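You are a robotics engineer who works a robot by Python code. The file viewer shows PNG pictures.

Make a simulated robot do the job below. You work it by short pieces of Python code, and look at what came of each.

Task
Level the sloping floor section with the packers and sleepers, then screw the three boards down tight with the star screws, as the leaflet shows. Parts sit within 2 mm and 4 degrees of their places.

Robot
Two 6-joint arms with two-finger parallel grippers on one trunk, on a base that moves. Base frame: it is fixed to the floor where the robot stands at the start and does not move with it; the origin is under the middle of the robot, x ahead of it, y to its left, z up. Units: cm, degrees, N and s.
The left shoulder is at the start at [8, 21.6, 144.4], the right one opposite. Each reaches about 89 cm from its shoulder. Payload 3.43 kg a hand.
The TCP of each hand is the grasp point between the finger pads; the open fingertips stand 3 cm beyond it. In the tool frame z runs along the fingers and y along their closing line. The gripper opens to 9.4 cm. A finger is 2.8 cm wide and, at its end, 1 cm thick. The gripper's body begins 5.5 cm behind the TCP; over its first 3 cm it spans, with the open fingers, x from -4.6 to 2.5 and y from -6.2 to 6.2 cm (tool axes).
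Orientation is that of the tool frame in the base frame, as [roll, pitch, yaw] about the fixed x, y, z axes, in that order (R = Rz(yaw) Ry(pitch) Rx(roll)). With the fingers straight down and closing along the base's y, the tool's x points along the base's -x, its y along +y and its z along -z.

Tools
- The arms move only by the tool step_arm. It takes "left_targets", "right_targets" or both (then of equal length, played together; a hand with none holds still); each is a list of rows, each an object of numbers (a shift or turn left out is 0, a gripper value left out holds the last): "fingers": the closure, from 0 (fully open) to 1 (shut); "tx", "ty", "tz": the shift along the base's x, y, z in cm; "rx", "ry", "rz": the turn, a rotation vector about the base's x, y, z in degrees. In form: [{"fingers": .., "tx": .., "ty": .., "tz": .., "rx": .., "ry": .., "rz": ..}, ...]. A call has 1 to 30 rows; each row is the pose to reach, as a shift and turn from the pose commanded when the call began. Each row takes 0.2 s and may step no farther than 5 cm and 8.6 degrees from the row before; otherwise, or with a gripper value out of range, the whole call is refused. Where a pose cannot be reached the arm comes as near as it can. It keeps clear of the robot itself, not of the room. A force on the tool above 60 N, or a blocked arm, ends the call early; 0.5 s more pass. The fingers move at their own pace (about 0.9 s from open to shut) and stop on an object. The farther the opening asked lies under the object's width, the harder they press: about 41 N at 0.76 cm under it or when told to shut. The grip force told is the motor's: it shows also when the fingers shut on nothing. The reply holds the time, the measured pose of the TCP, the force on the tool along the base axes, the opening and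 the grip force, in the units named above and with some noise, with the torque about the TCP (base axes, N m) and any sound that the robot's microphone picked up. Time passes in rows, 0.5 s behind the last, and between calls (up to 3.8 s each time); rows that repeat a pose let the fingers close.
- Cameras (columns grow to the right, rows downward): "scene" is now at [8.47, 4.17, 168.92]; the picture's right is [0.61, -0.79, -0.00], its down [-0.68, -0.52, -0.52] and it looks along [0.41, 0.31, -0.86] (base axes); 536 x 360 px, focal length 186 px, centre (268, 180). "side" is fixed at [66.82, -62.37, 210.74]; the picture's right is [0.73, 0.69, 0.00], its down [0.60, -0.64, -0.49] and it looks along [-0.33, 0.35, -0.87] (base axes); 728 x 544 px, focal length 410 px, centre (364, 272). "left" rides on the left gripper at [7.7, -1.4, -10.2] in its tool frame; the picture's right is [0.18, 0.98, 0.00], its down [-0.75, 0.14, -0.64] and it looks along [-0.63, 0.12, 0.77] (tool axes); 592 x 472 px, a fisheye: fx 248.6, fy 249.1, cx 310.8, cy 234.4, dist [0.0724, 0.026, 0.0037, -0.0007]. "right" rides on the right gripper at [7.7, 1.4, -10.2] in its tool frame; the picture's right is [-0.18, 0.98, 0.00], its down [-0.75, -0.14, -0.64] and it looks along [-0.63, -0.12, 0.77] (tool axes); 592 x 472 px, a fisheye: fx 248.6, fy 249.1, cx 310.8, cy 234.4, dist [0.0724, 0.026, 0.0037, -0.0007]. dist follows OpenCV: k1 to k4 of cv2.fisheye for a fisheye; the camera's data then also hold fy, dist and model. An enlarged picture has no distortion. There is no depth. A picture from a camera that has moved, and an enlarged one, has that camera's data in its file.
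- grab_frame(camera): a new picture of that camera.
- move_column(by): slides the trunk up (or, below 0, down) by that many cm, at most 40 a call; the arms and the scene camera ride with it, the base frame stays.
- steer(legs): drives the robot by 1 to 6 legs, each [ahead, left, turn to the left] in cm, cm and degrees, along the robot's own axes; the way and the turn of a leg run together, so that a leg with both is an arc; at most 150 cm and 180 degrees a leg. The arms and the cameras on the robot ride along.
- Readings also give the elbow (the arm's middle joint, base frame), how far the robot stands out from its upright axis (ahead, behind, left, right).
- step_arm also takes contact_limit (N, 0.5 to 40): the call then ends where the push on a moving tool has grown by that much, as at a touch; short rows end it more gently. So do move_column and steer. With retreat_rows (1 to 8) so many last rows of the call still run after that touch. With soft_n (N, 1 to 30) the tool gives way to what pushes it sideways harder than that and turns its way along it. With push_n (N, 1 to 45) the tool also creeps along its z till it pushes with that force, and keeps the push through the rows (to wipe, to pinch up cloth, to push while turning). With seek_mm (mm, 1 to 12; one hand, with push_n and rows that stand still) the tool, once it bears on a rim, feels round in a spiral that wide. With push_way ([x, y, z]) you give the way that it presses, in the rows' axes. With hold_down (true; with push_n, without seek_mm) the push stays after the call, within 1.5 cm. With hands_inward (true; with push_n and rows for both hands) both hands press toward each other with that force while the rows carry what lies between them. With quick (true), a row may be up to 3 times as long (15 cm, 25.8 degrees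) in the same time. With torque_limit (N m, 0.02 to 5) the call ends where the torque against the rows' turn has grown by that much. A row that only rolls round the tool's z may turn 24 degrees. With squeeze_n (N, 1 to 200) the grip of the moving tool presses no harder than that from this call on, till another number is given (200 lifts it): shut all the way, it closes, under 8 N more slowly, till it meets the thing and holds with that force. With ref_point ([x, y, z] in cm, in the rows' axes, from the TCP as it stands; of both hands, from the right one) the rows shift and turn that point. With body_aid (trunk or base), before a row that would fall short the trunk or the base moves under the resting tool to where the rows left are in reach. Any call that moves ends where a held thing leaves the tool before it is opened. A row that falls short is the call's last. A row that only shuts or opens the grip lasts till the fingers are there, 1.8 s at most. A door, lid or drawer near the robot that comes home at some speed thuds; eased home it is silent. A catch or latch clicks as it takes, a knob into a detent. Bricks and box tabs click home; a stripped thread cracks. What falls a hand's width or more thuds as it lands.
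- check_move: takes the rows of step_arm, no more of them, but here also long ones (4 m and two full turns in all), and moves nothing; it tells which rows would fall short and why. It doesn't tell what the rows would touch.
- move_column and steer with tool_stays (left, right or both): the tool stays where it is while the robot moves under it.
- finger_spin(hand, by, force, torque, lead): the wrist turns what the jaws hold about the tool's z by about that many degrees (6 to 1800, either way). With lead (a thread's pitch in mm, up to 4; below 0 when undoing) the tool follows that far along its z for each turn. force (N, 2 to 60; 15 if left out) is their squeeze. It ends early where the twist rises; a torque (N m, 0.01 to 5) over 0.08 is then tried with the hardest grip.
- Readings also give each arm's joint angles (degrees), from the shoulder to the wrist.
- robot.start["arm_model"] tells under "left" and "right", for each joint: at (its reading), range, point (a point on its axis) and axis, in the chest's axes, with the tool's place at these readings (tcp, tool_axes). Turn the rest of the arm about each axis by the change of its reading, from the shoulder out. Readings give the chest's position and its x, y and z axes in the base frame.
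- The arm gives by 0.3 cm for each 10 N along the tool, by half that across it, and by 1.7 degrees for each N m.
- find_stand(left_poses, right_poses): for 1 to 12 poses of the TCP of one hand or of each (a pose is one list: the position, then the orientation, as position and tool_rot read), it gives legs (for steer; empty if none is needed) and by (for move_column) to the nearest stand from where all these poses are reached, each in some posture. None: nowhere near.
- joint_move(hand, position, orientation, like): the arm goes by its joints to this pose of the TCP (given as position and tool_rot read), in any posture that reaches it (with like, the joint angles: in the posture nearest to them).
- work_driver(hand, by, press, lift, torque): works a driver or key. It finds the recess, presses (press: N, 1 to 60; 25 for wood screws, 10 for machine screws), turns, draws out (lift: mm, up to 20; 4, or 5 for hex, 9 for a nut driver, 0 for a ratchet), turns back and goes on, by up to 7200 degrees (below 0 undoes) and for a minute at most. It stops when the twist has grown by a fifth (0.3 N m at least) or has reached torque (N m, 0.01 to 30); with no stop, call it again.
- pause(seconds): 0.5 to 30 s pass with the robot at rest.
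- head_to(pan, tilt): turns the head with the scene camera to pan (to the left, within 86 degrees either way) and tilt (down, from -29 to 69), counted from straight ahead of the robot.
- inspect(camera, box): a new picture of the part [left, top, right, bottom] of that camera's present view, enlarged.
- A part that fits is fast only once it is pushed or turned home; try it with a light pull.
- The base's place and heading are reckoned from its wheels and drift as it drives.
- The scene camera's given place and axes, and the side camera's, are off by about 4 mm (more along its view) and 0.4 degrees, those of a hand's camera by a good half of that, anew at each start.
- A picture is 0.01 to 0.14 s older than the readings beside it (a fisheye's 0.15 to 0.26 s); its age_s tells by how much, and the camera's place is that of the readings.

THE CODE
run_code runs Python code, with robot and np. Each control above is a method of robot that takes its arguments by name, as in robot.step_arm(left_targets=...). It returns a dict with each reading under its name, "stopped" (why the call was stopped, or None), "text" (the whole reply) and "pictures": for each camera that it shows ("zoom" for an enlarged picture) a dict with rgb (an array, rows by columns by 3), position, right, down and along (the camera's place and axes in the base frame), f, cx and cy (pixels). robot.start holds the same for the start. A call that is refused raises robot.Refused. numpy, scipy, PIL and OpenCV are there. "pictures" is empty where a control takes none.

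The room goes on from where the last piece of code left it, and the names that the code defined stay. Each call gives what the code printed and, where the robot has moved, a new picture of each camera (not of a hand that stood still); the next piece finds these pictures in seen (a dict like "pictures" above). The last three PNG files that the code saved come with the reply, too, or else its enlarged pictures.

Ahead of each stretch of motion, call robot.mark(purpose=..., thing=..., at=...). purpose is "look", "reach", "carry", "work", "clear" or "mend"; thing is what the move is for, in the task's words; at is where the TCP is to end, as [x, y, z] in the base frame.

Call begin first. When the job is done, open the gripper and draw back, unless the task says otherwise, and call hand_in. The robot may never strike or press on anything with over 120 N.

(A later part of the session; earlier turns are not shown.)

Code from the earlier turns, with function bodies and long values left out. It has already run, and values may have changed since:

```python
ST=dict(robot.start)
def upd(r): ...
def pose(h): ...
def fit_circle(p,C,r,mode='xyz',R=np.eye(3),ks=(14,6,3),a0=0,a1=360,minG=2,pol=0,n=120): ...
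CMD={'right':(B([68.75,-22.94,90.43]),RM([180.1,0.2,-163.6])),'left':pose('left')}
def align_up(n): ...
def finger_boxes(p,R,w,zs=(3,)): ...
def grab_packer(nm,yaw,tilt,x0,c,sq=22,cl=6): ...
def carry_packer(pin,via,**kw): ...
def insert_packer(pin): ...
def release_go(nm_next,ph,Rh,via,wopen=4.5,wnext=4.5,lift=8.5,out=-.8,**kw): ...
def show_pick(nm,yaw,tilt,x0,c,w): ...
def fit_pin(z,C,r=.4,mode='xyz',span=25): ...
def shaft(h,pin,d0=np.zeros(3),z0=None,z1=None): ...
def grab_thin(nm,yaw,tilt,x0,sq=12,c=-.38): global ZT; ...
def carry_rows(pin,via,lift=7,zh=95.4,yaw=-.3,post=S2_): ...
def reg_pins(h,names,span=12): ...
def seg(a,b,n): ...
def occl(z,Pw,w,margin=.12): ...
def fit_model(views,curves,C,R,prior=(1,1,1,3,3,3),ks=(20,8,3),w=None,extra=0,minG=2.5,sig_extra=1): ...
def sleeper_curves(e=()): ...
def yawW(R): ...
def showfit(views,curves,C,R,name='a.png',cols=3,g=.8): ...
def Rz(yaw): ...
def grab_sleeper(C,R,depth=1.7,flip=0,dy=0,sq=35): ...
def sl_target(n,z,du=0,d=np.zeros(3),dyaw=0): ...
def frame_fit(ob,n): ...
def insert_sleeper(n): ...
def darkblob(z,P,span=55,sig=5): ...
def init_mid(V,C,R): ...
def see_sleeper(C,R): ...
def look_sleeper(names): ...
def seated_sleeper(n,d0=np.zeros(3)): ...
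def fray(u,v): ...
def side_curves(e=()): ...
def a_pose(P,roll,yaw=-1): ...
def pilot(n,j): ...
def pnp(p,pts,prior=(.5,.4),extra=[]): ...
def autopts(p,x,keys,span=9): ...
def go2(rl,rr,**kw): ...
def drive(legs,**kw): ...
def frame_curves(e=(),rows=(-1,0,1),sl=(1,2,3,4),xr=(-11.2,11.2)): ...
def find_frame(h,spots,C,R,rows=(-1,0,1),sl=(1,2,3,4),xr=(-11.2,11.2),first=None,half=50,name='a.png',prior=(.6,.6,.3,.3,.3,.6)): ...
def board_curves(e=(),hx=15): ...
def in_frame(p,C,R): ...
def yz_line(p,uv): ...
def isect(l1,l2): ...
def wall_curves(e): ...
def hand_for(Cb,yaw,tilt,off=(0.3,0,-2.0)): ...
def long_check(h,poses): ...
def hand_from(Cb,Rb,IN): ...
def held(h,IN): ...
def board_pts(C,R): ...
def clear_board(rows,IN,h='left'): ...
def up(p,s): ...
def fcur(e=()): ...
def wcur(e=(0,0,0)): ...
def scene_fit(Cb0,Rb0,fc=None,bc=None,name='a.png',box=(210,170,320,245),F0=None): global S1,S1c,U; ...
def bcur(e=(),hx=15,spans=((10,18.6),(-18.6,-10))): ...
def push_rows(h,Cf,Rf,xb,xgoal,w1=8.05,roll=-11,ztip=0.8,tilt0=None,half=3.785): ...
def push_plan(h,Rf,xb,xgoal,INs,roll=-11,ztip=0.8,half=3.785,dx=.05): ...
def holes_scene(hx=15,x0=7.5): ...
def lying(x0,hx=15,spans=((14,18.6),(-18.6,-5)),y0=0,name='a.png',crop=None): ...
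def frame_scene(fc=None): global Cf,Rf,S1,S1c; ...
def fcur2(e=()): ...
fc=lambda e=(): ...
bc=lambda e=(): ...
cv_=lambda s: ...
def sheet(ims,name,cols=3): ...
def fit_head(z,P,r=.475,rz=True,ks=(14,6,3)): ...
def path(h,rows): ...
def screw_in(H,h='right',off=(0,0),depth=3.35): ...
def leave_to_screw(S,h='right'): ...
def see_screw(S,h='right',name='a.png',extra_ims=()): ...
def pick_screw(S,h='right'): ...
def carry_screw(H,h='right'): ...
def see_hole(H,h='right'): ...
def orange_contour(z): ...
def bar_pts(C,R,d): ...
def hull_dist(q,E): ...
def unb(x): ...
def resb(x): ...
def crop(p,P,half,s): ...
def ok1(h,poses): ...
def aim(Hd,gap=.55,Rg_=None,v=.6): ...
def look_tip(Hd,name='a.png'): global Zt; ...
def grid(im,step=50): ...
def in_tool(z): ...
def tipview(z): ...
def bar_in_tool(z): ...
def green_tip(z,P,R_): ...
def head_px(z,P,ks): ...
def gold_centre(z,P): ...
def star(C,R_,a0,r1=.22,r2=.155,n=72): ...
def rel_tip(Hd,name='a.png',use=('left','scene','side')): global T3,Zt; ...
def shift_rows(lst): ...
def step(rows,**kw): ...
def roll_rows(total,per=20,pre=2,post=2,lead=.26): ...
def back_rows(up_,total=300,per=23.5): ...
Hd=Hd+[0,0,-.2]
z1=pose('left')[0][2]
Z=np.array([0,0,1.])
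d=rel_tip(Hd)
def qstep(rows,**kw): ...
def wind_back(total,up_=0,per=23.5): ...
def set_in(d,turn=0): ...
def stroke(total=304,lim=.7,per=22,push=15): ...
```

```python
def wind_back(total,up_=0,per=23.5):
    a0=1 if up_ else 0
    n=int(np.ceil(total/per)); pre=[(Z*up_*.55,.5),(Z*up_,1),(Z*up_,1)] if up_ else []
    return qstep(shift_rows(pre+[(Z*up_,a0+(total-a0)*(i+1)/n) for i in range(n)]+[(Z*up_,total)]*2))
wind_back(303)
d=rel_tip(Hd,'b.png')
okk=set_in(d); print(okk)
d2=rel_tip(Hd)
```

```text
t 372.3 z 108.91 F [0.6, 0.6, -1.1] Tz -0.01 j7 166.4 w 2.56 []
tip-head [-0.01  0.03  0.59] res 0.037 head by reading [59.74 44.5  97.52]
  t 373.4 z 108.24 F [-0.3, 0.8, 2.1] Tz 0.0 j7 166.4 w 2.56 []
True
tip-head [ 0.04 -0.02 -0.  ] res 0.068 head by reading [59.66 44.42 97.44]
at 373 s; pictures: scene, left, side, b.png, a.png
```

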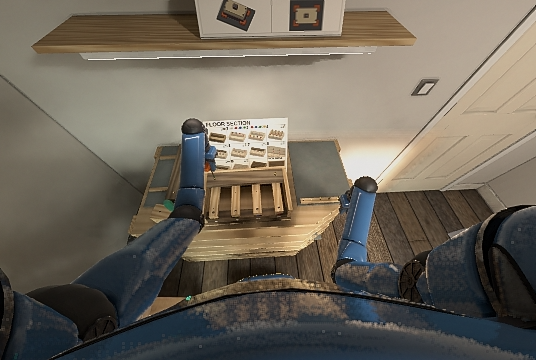

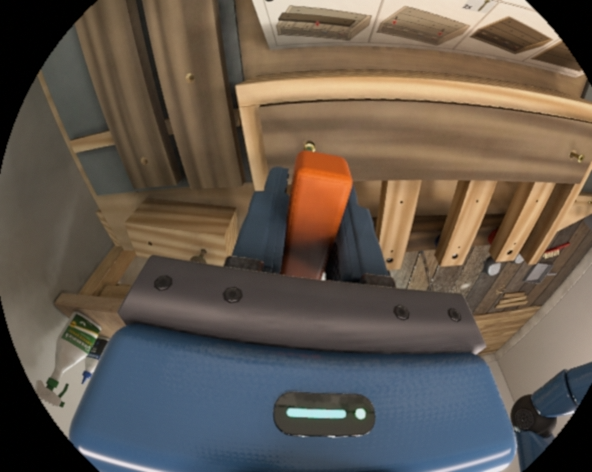

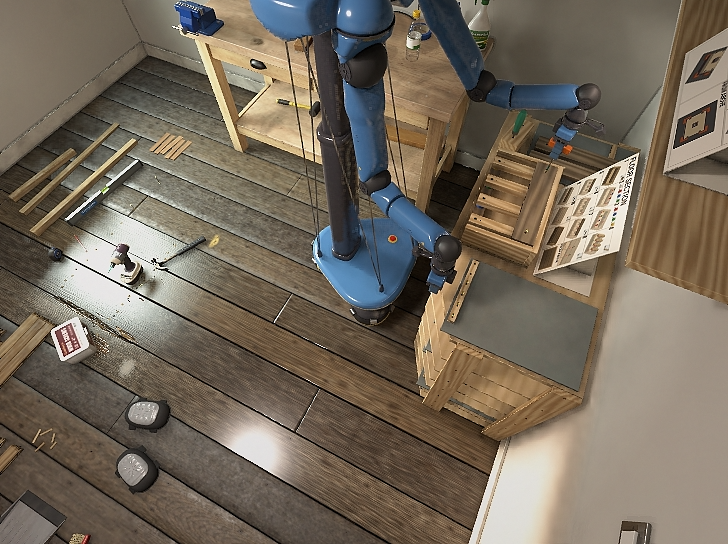

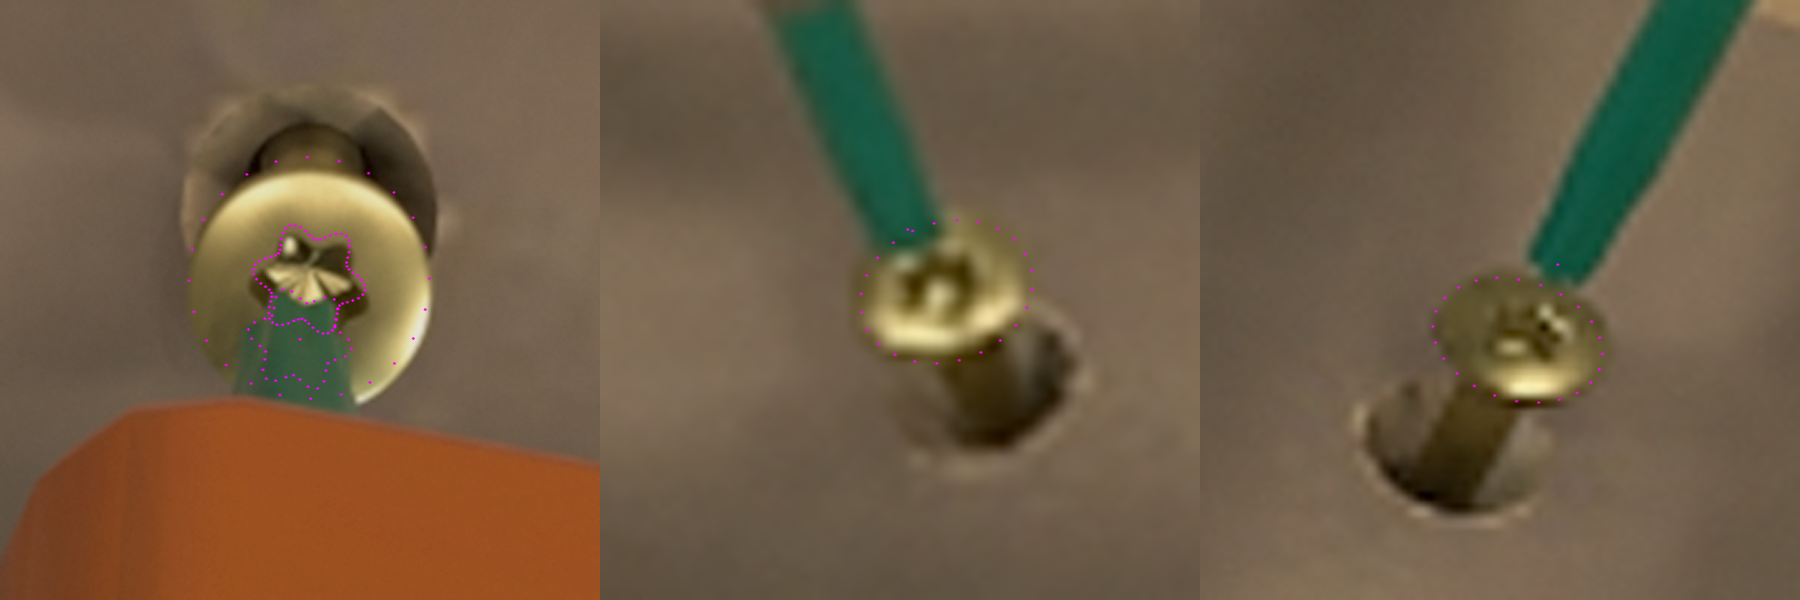

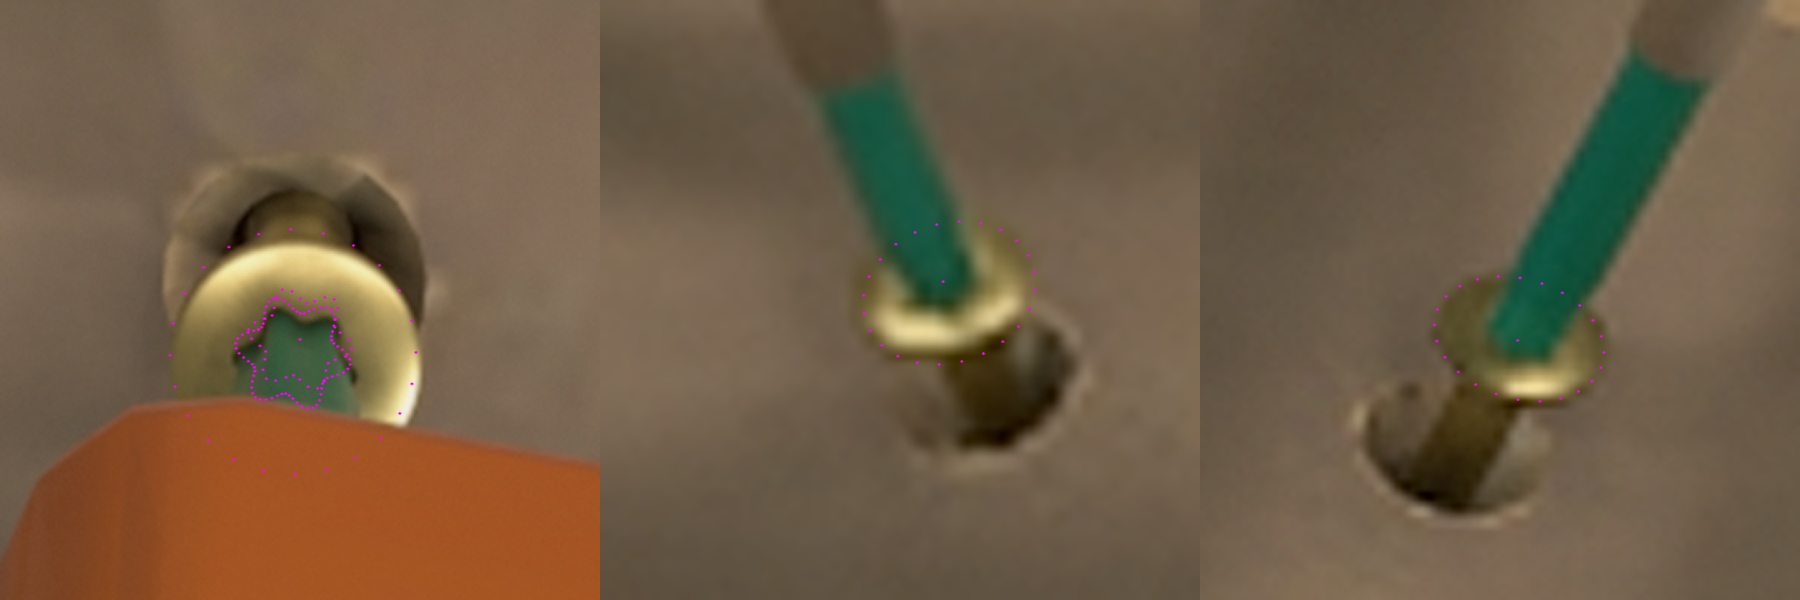

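```python
_gold=gold_centre
def gold_centre(z,P):
    C=_gold(z,P)
    if 'tcp' in z:
        RR_=z['tcp'][1]; Rc=np.stack([RR_[:,0],RR_[:,1],RR_[:,2]],1)
        Rc=align_up(-Rc[:,2])@Rc
        try:
            C2,_,q=fit_circle(z,C,.465,mode='xy',R=Rc,ks=(14,6,3),a0=-110,a1=110,minG=1.0)
            if np.linalg.norm(C2-C)<.12: C=C2
        except Exception as e: pass
    return C
def cycle(Hd,total=304,lim=.7,per=22):
    """from the pressed end of a stroke: draw out, wind back, look, press in and turn"""
    up_=.05*ST['left_ft_force'][2]+.3+.35
    wind_back(total,up_)
    d=rel_tip(Hd)
    if np.hypot(*d[:2])>.09 or not .1<d[2]<.7: raise RuntimeError('tip off')
    return d
def stroke_in(d,total=304,lim=.7,per=22,push=15,turn=0):
    c=np.r_[-d[:2],0]-Z*(d[2]-.05)
    n=int(np.ceil(total/per)); lst=[(c,turn),(c-Z*.3,turn),(c-Z*.4,turn)]+[(c-Z*(.4+.25*total*(i+1)/n/360),turn-total*(i+1)/n) for i in range(n)]; lst+=[lst[-1]]
    return qstep(shift_rows(lst),push_n=push,torque_limit=lim)
stroke(); Hd=Hd-Z*.21
d=cycle(Hd)
stroke_in(d); Hd=Hd-Z*.21
d2=rel_tip(Hd,'b.png')
```

```text
t 377.6 z 107.98 F [-2.0, 0.7, 13.2] Tz 0.25 j7 -136.9 w 2.56 []
  t 381.3 z 108.62 F [-0.2, 0.6, -1.1] Tz -0.01 j7 166.4 w 2.56 []
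tip-head [0.02 0.14 0.31] res 0.083 head by reading [59.73 44.33 97.51]
Traceback (most recent call last):
  File "code153", line 25, in <module>
    d=cycle(Hd)
  File "code153", line 18, in cycle
    if np.hypot(*d[:2])>.09 or not .1<d[2]<.7: raise RuntimeError('tip off')
                                               ^^^^^^^^^^^^^^^^^^^^^^^^^^^^^
RuntimeError: tip off
at 381 s; pictures: scene, left, side, a.png
```

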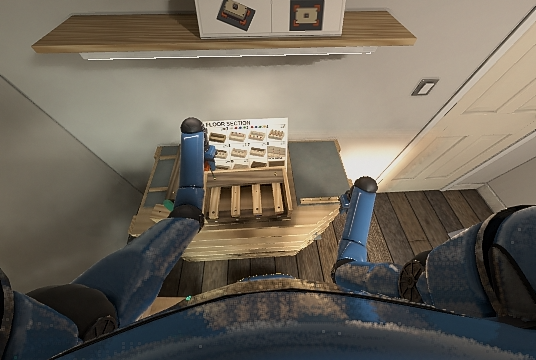

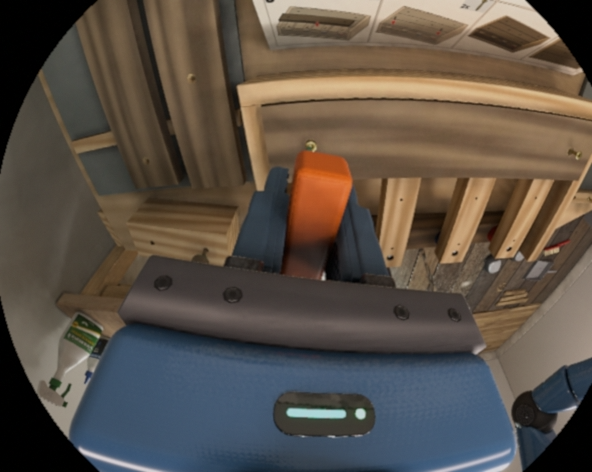

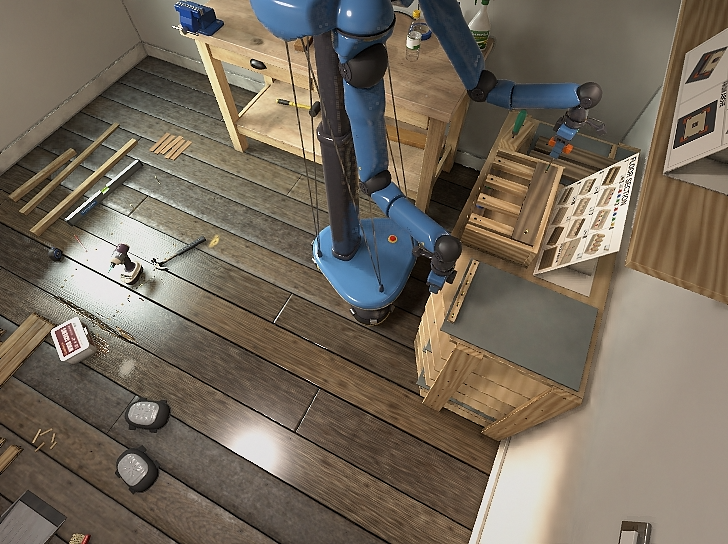

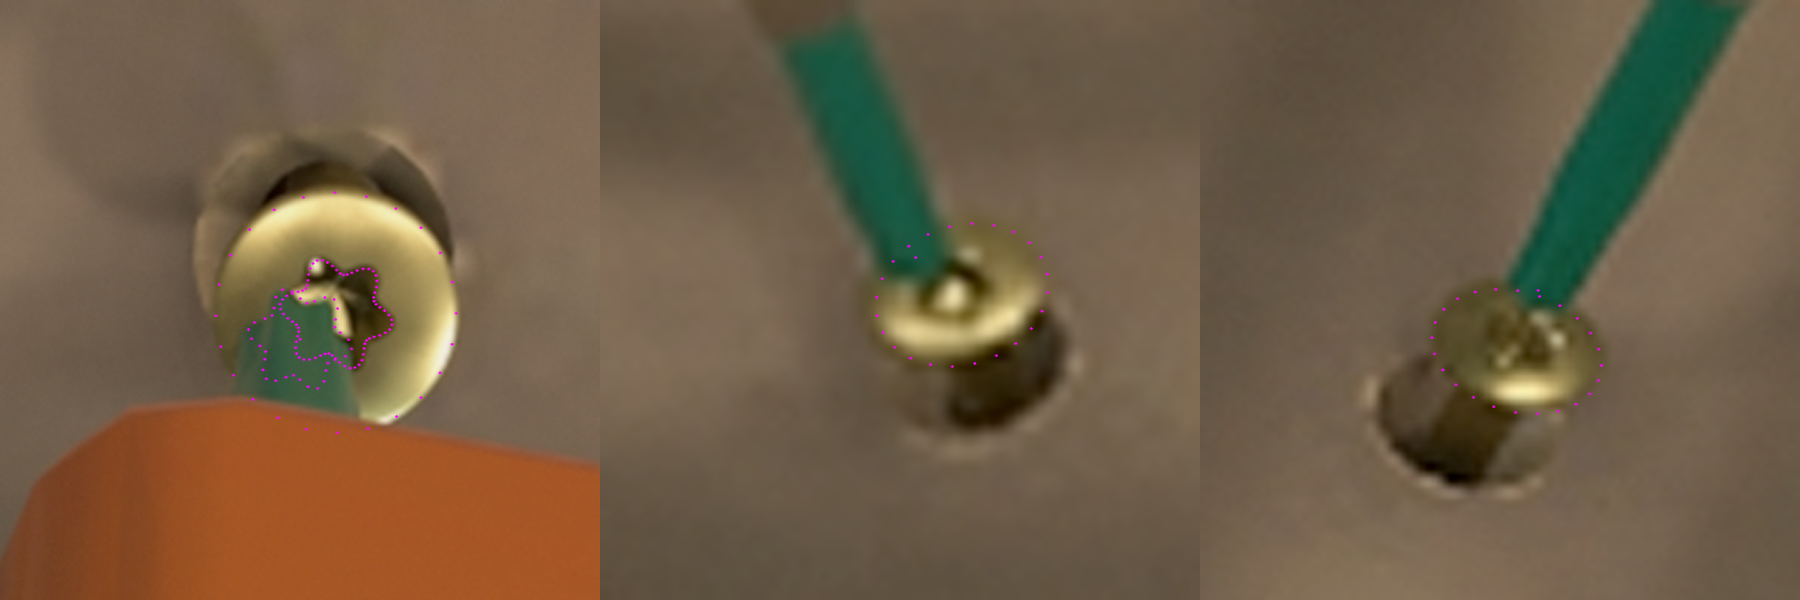

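```python
okk=set_in(d); print(okk)
d2=rel_tip(Hd)
```

```text
t 382.4 z 108.23 F [0.5, -0.4, -0.5] Tz 0.0 j7 166.3 w 2.56 ['stopped in row 3 (left hand): the force on the tool changed by as much as was asked; the commanded pose now li']
False
tip-head [ 0.02 -0.    0.08] res 0.054 head by reading [59.79 44.45 97.35]
at 382 s; pictures: scene, side, a.png
```

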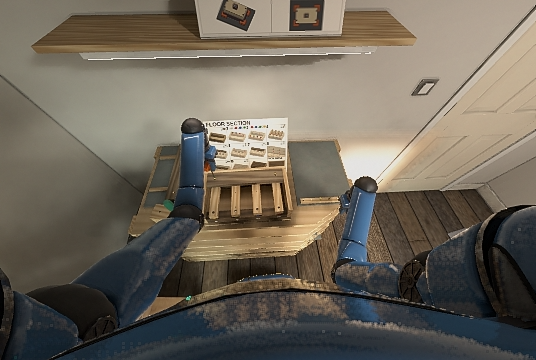

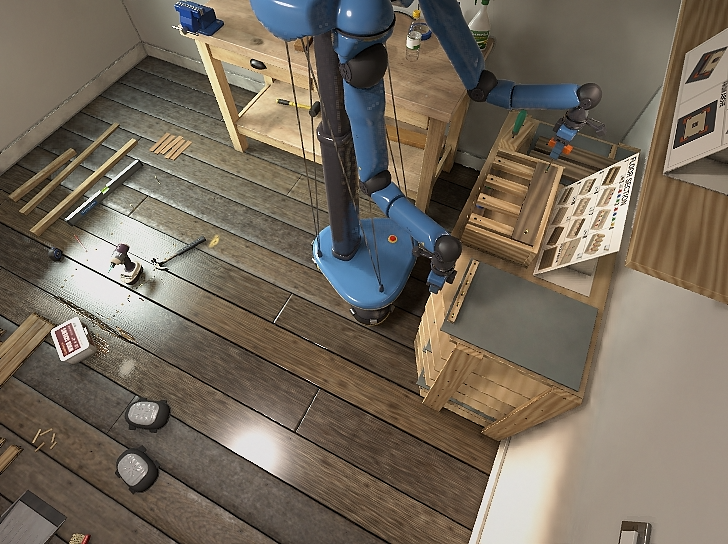

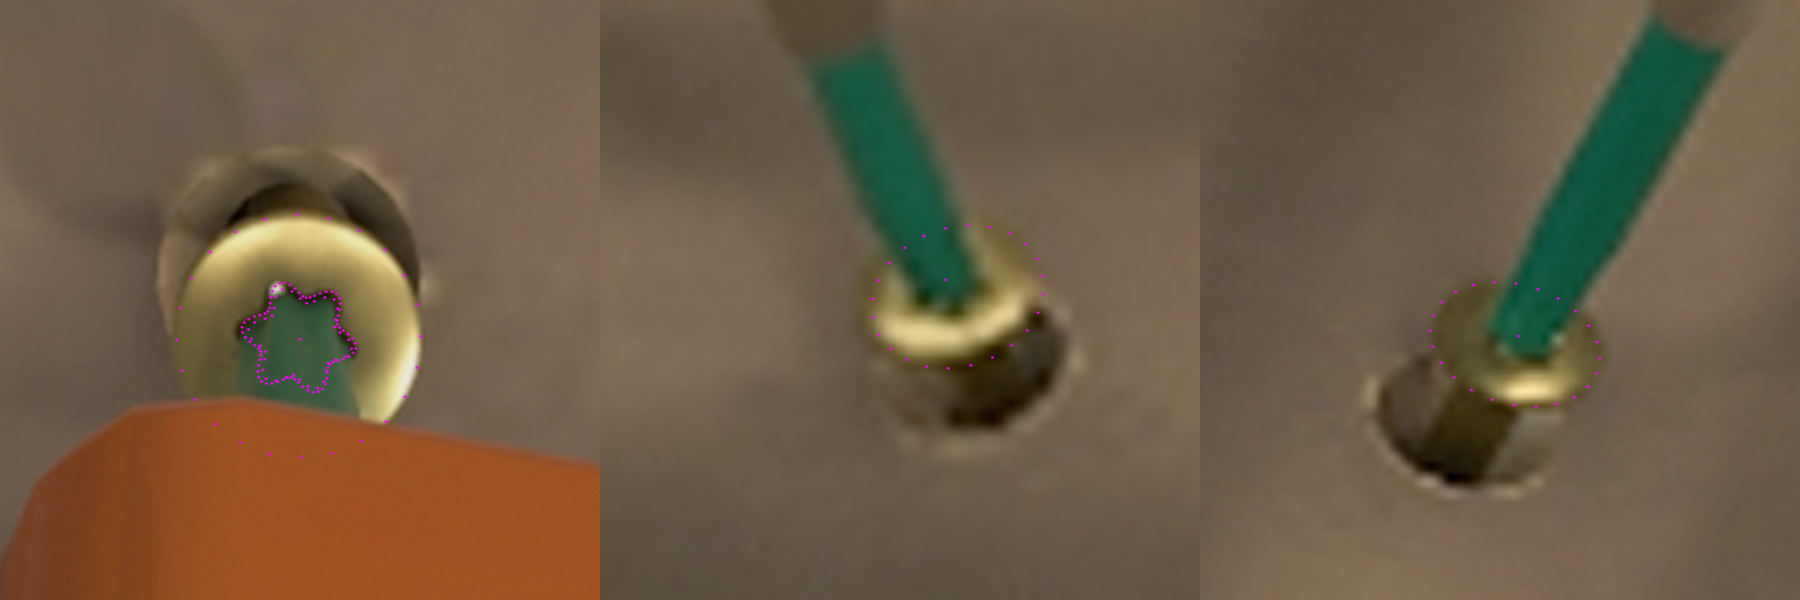

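```python
stroke_in(np.array([0,0,.05])); Hd=Hd-Z*.21
d2=rel_tip(Hd)
```

```text
t 386.8 z 107.7 F [-2.0, -0.3, 14.0] Tz 0.28 j7 -137.0 w 2.56 []
tip-head [ 0.07  0.06 -0.04] res 0.082 head by reading [59.65 44.47 96.95]
at 387 s; pictures: scene, left, side, a.png
```

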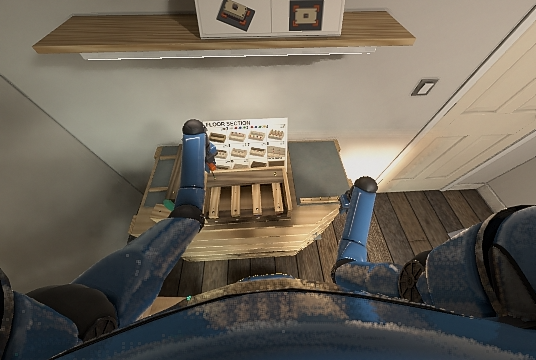

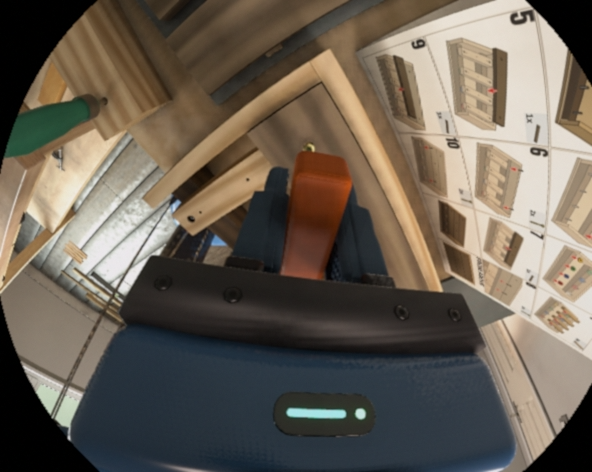

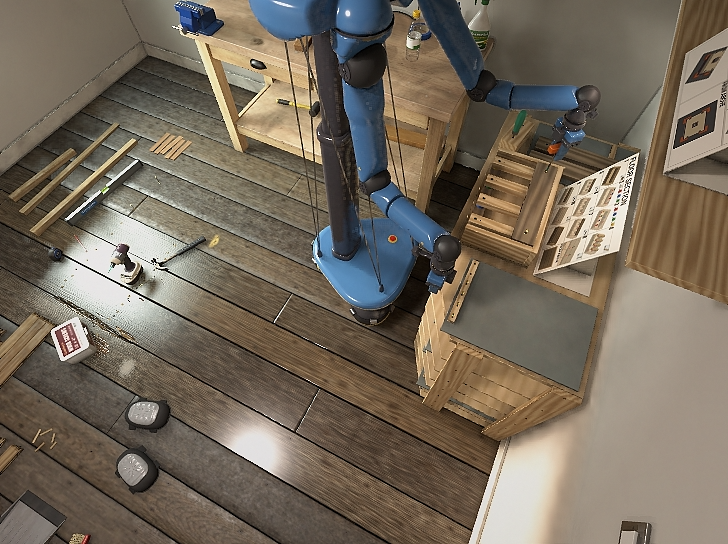

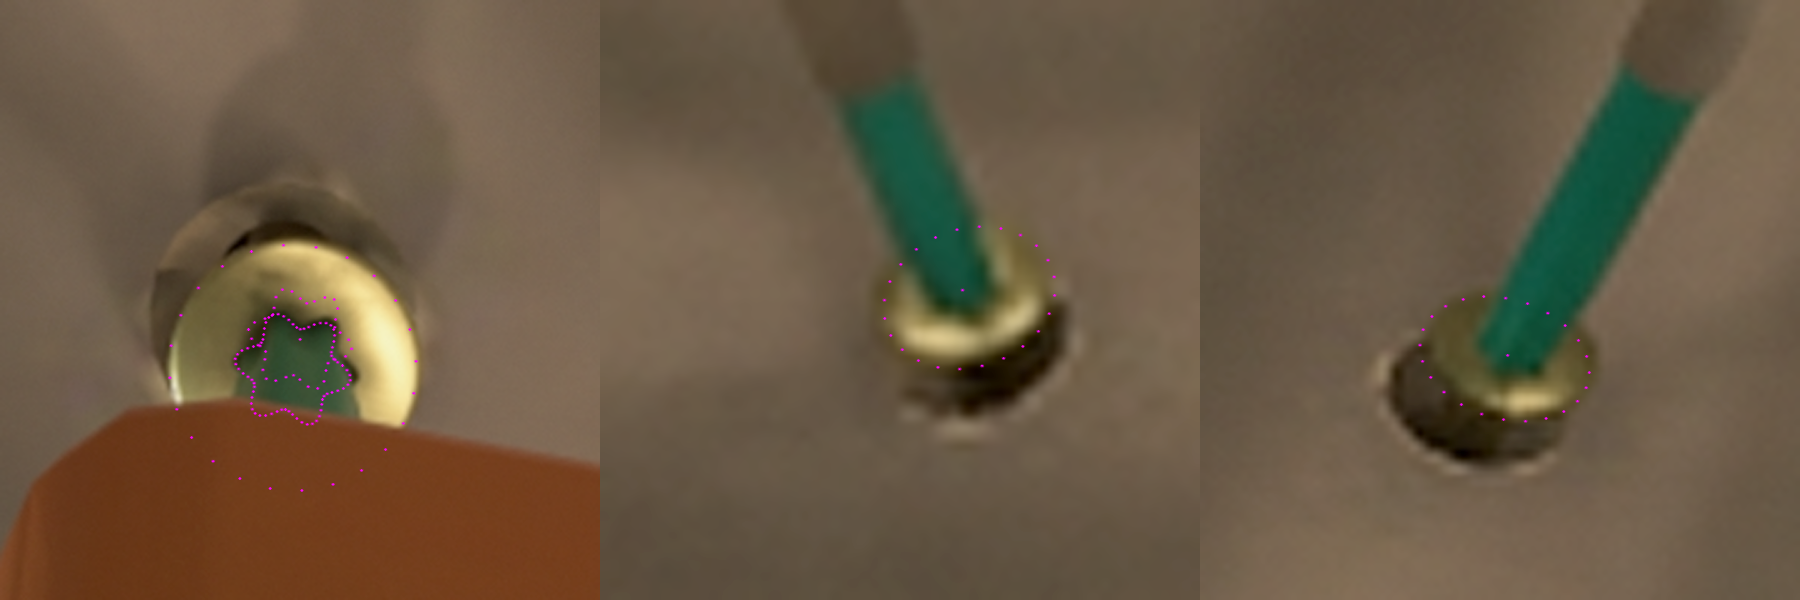

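```python
def centre(Hd,d,tol=.055,turn=0):
    for k in range(3):
        if np.hypot(*d[:2])<=tol and not turn: return d
        c=np.r_[-d[:2],0]-Z*max(d[2]-.2,0)
        qstep(shift_rows([(c,turn),(c,turn),(c,turn)] if abs(turn)<8 else [(c*k_/4,turn*k_/4) for k_ in(1,2,3,4,4,4)])); turn=0; d=rel_tip(Hd)
    if np.hypot(*d[:2])>.08: raise RuntimeError('tip off')
    return d
def cycle(Hd,total=304):
    up_=.05*ST['left_ft_force'][2]+.3+.35
    wind_back(total,up_)
    d=rel_tip(Hd)
    if np.hypot(*d[:2])>.3 or not .1<d[2]<.7: raise RuntimeError('tip off')
    return centre(Hd,d)
d=cycle(Hd)
stroke_in(d,lim=.55); Hd=Hd-Z*.21
d2=rel_tip(Hd,'b.png')
```

```text
t 390.6 z 108.09 F [-0.6, 0.2, -0.5] Tz 0.02 j7 166.4 w 2.56 []
tip-head [ 0.1  -0.01  0.28] res 0.042 head by reading [59.73 44.4  97.01]
  t 391.3 z 108.23 F [0.5, -0.1, -0.1] Tz -0.03 j7 166.3 w 2.56 []
tip-head [0.01 0.11 0.23] res 0.127 head by reading [59.72 44.32 97.2 ]
  t 391.9 z 108.14 F [0.1, -0.7, -0.5] Tz 0.05 j7 166.4 w 2.56 []
tip-head [-0.03 -0.03  0.2 ] res 0.053 head by reading [59.68 44.32 97.14]
  t 397.3 z 107.46 F [-1.2, 0.5, 13.8] Tz 0.38 j7 -136.6 w 2.56 []
tip-head [ 0.06  0.06 -0.04] res 0.15 head by reading [59.69 44.52 96.7 ]
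at 397 s; pictures: scene, side, a.png, b.png
```

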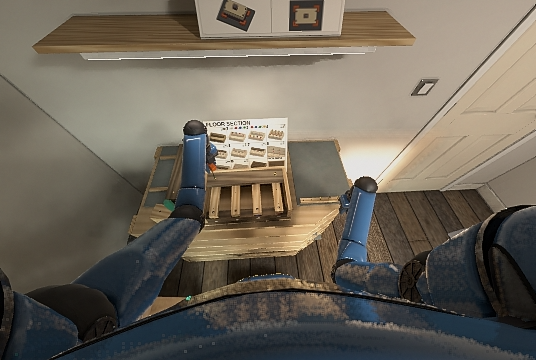

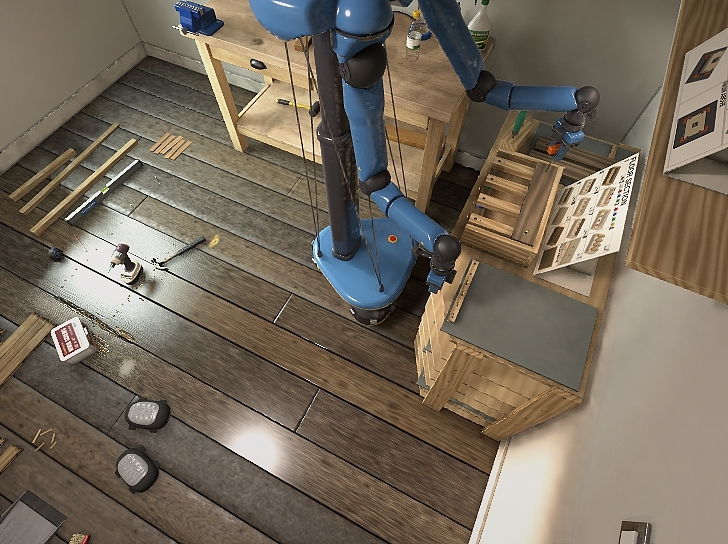

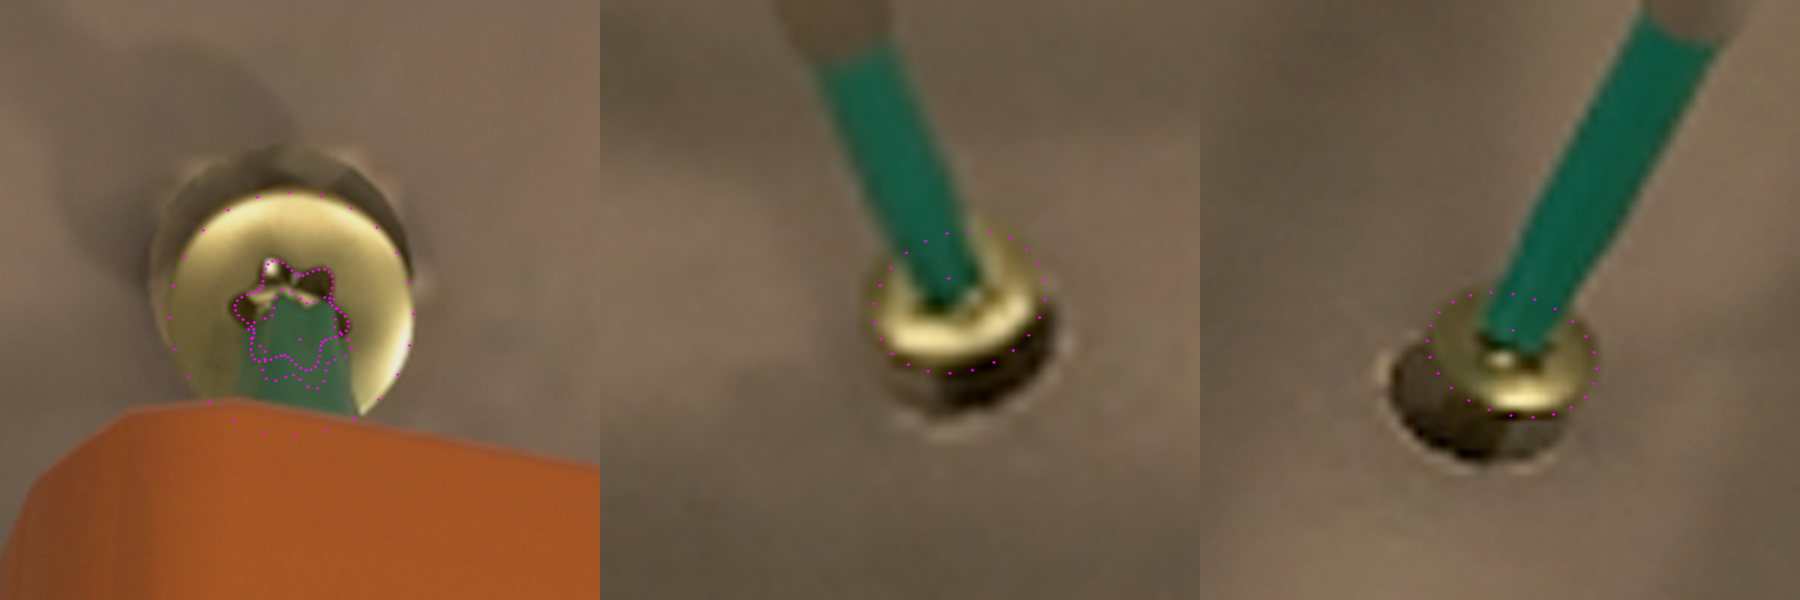

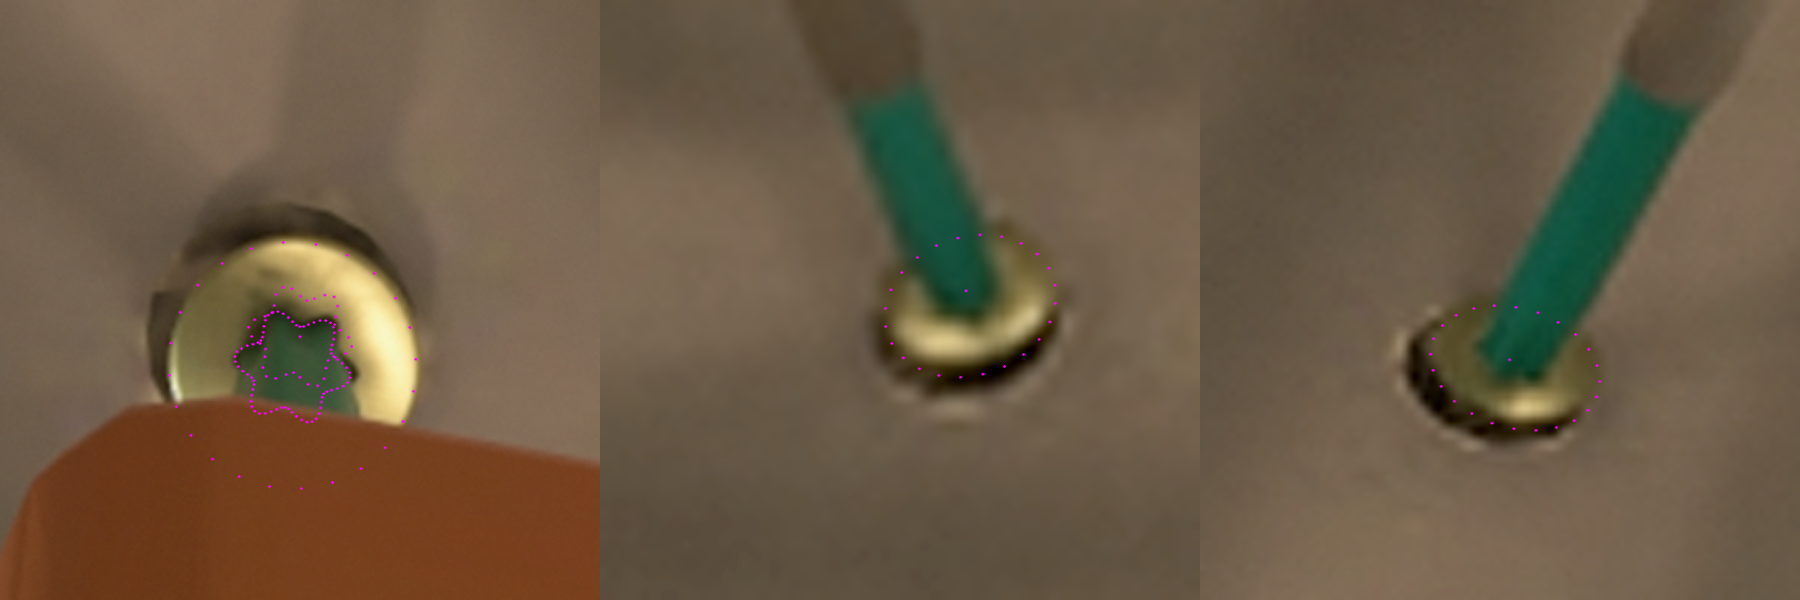

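```python
d=cycle(Hd)
r=stroke_in(d,total=160,lim=.58,per=12)
d2=rel_tip(Hd-Z*.1,'b.png')
```

```text
t 400.9 z 108.14 F [0.0, -0.2, 0.0] Tz 0.0 j7 166.4 w 2.56 []
tip-head [-0.01  0.06  0.36] res 0.104 head by reading [59.78 44.4  96.98]
  t 402.0 z 107.96 F [-0.6, 1.2, -0.7] Tz 0.02 j7 166.8 w 2.56 []
tip-head [-0.05 -0.07  0.26] res 0.045 head by reading [59.78 44.41 96.9 ]
  t 402.6 z 107.8 F [-0.5, -0.1, -0.1] Tz 0.0 j7 166.7 w 2.56 []
tip-head [0.03 0.06 0.14] res 0.124 head by reading [59.67 44.47 96.86]
  t 403.3 z 107.88 F [-1.1, 0.9, -0.5] Tz -0.01 j7 166.8 w 2.56 []
tip-head [0.04 0.06 0.07] res 0.081 head by reading [59.8  44.42 97.01]
  t 408.0 z 107.37 F [-2.7, 2.1, 13.6] Tz 0.37 j7 7.3 w 2.56 []
tip-head [-0.06 -0.02  0.01] res 0.093 head by reading [59.72 44.48 96.56]
at 408 s; pictures: scene, left, side, a.png, b.png
```

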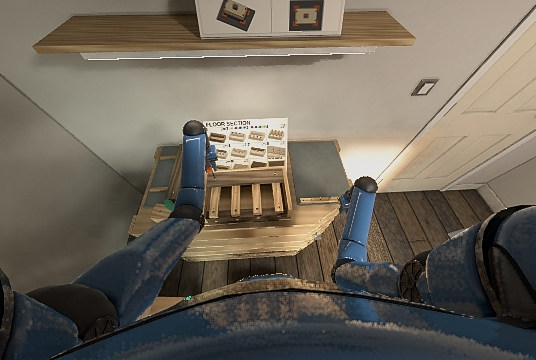

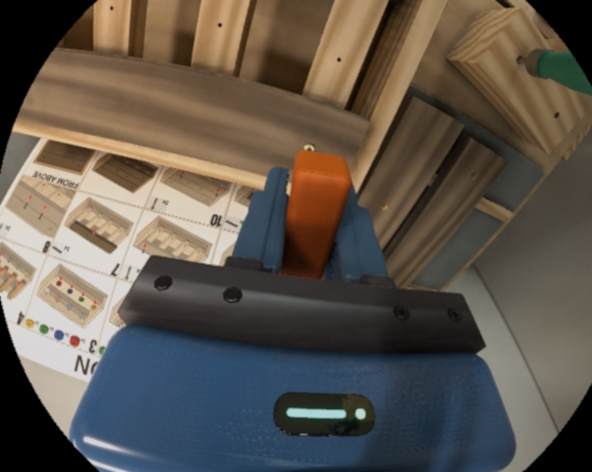

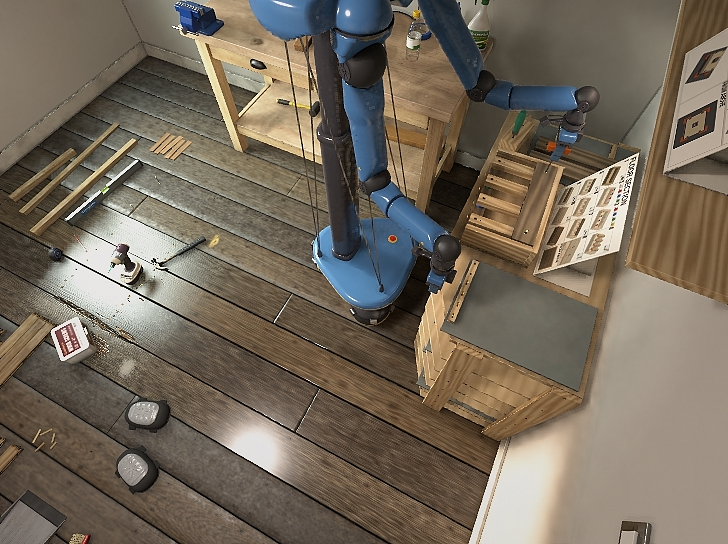

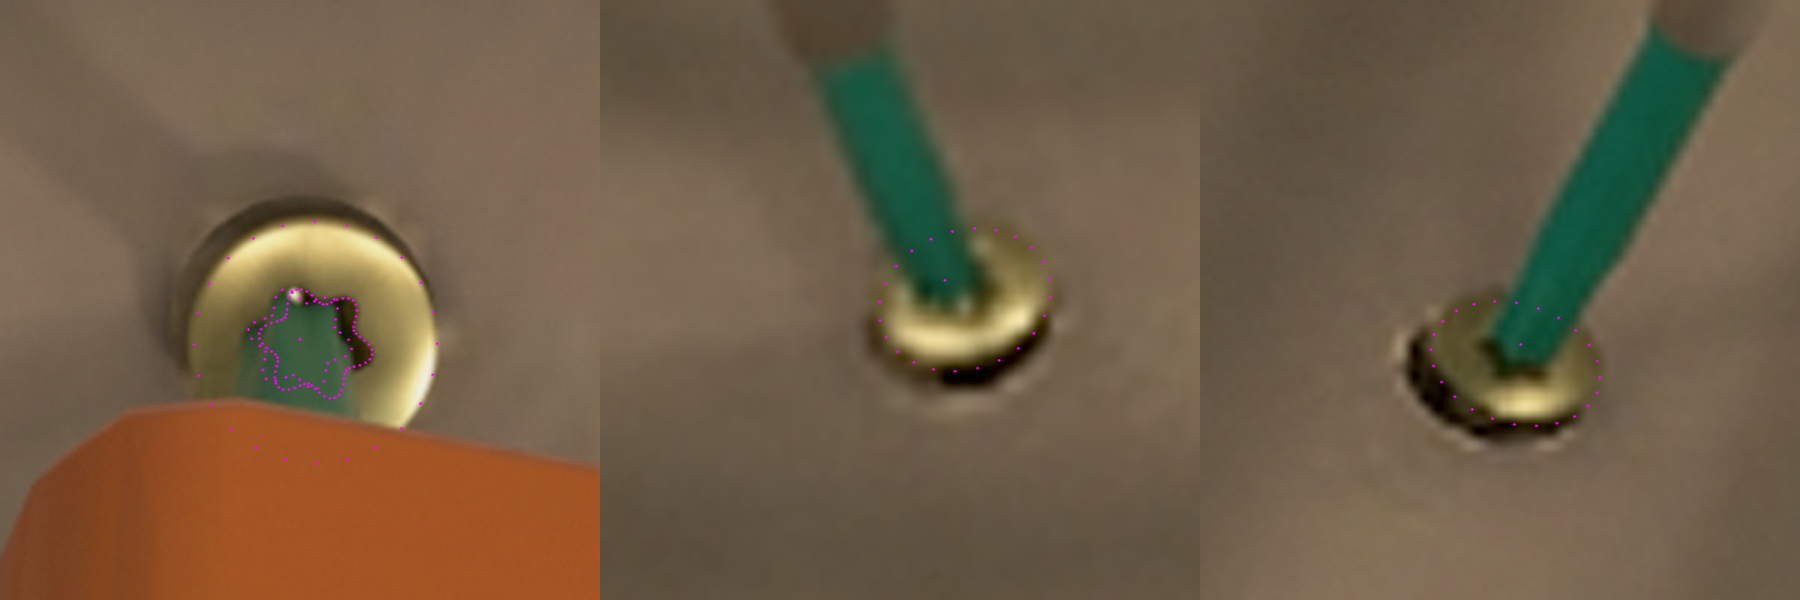

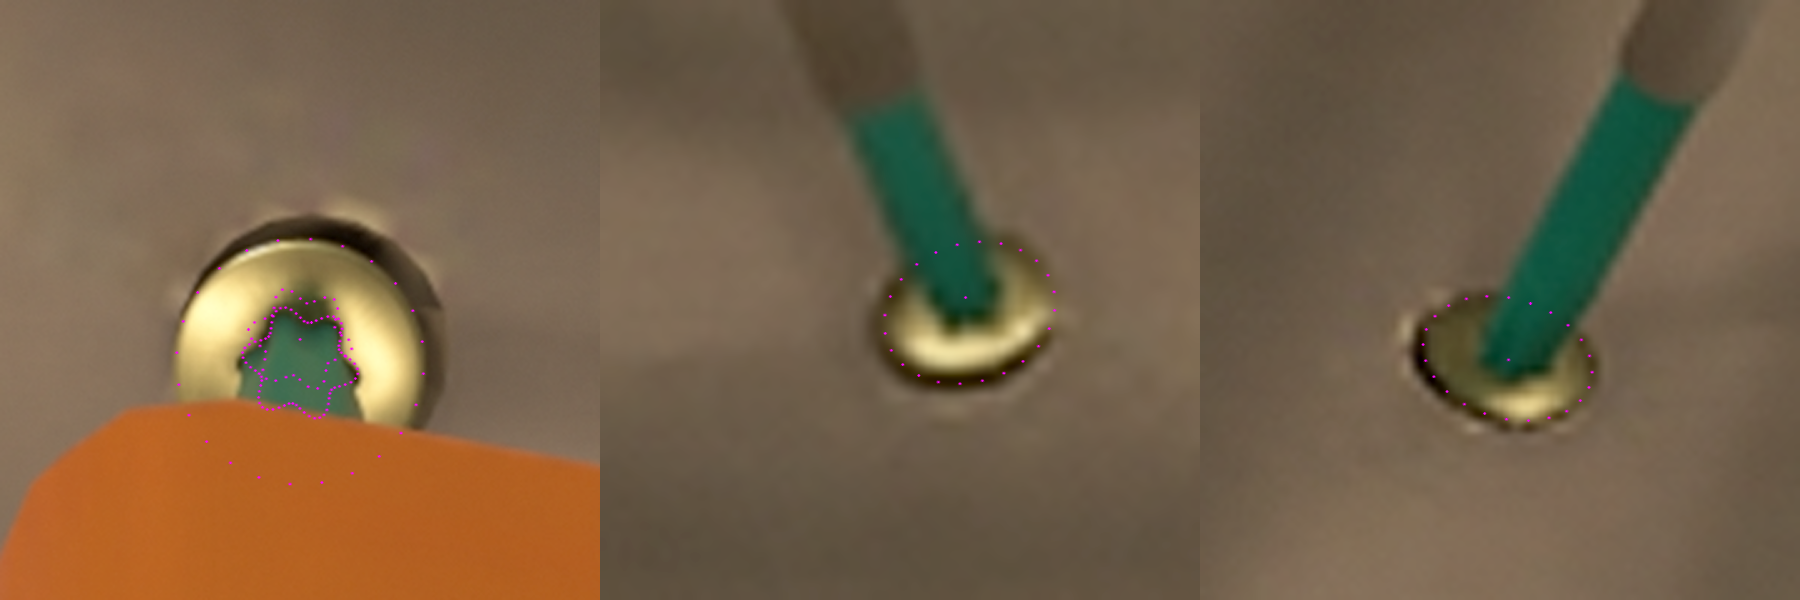

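```python
def more(total,lim,per=6,push=15):
    n=int(np.ceil(total/per)); lst=[(-Z*(.25*total*(i+1)/n/360),-total*(i+1)/n) for i in range(n)]; lst+=[lst[-1]]
    r=qstep(shift_rows(lst),push_n=push,torque_limit=lim); print('   ',r['stopped']); return r
r=more(150,.25)
d2=rel_tip(Hd-Z*.15,'b.png')
```

```text
t 413.4 z 107.27 F [-1.2, 2.1, 14.1] Tz 0.36 j7 -142.5 w 2.56 []
    None
tip-head [ 0.05  0.01 -0.05] res 0.099 head by reading [59.72 44.41 96.52]
at 413 s; pictures: scene, left, side, b.png
```

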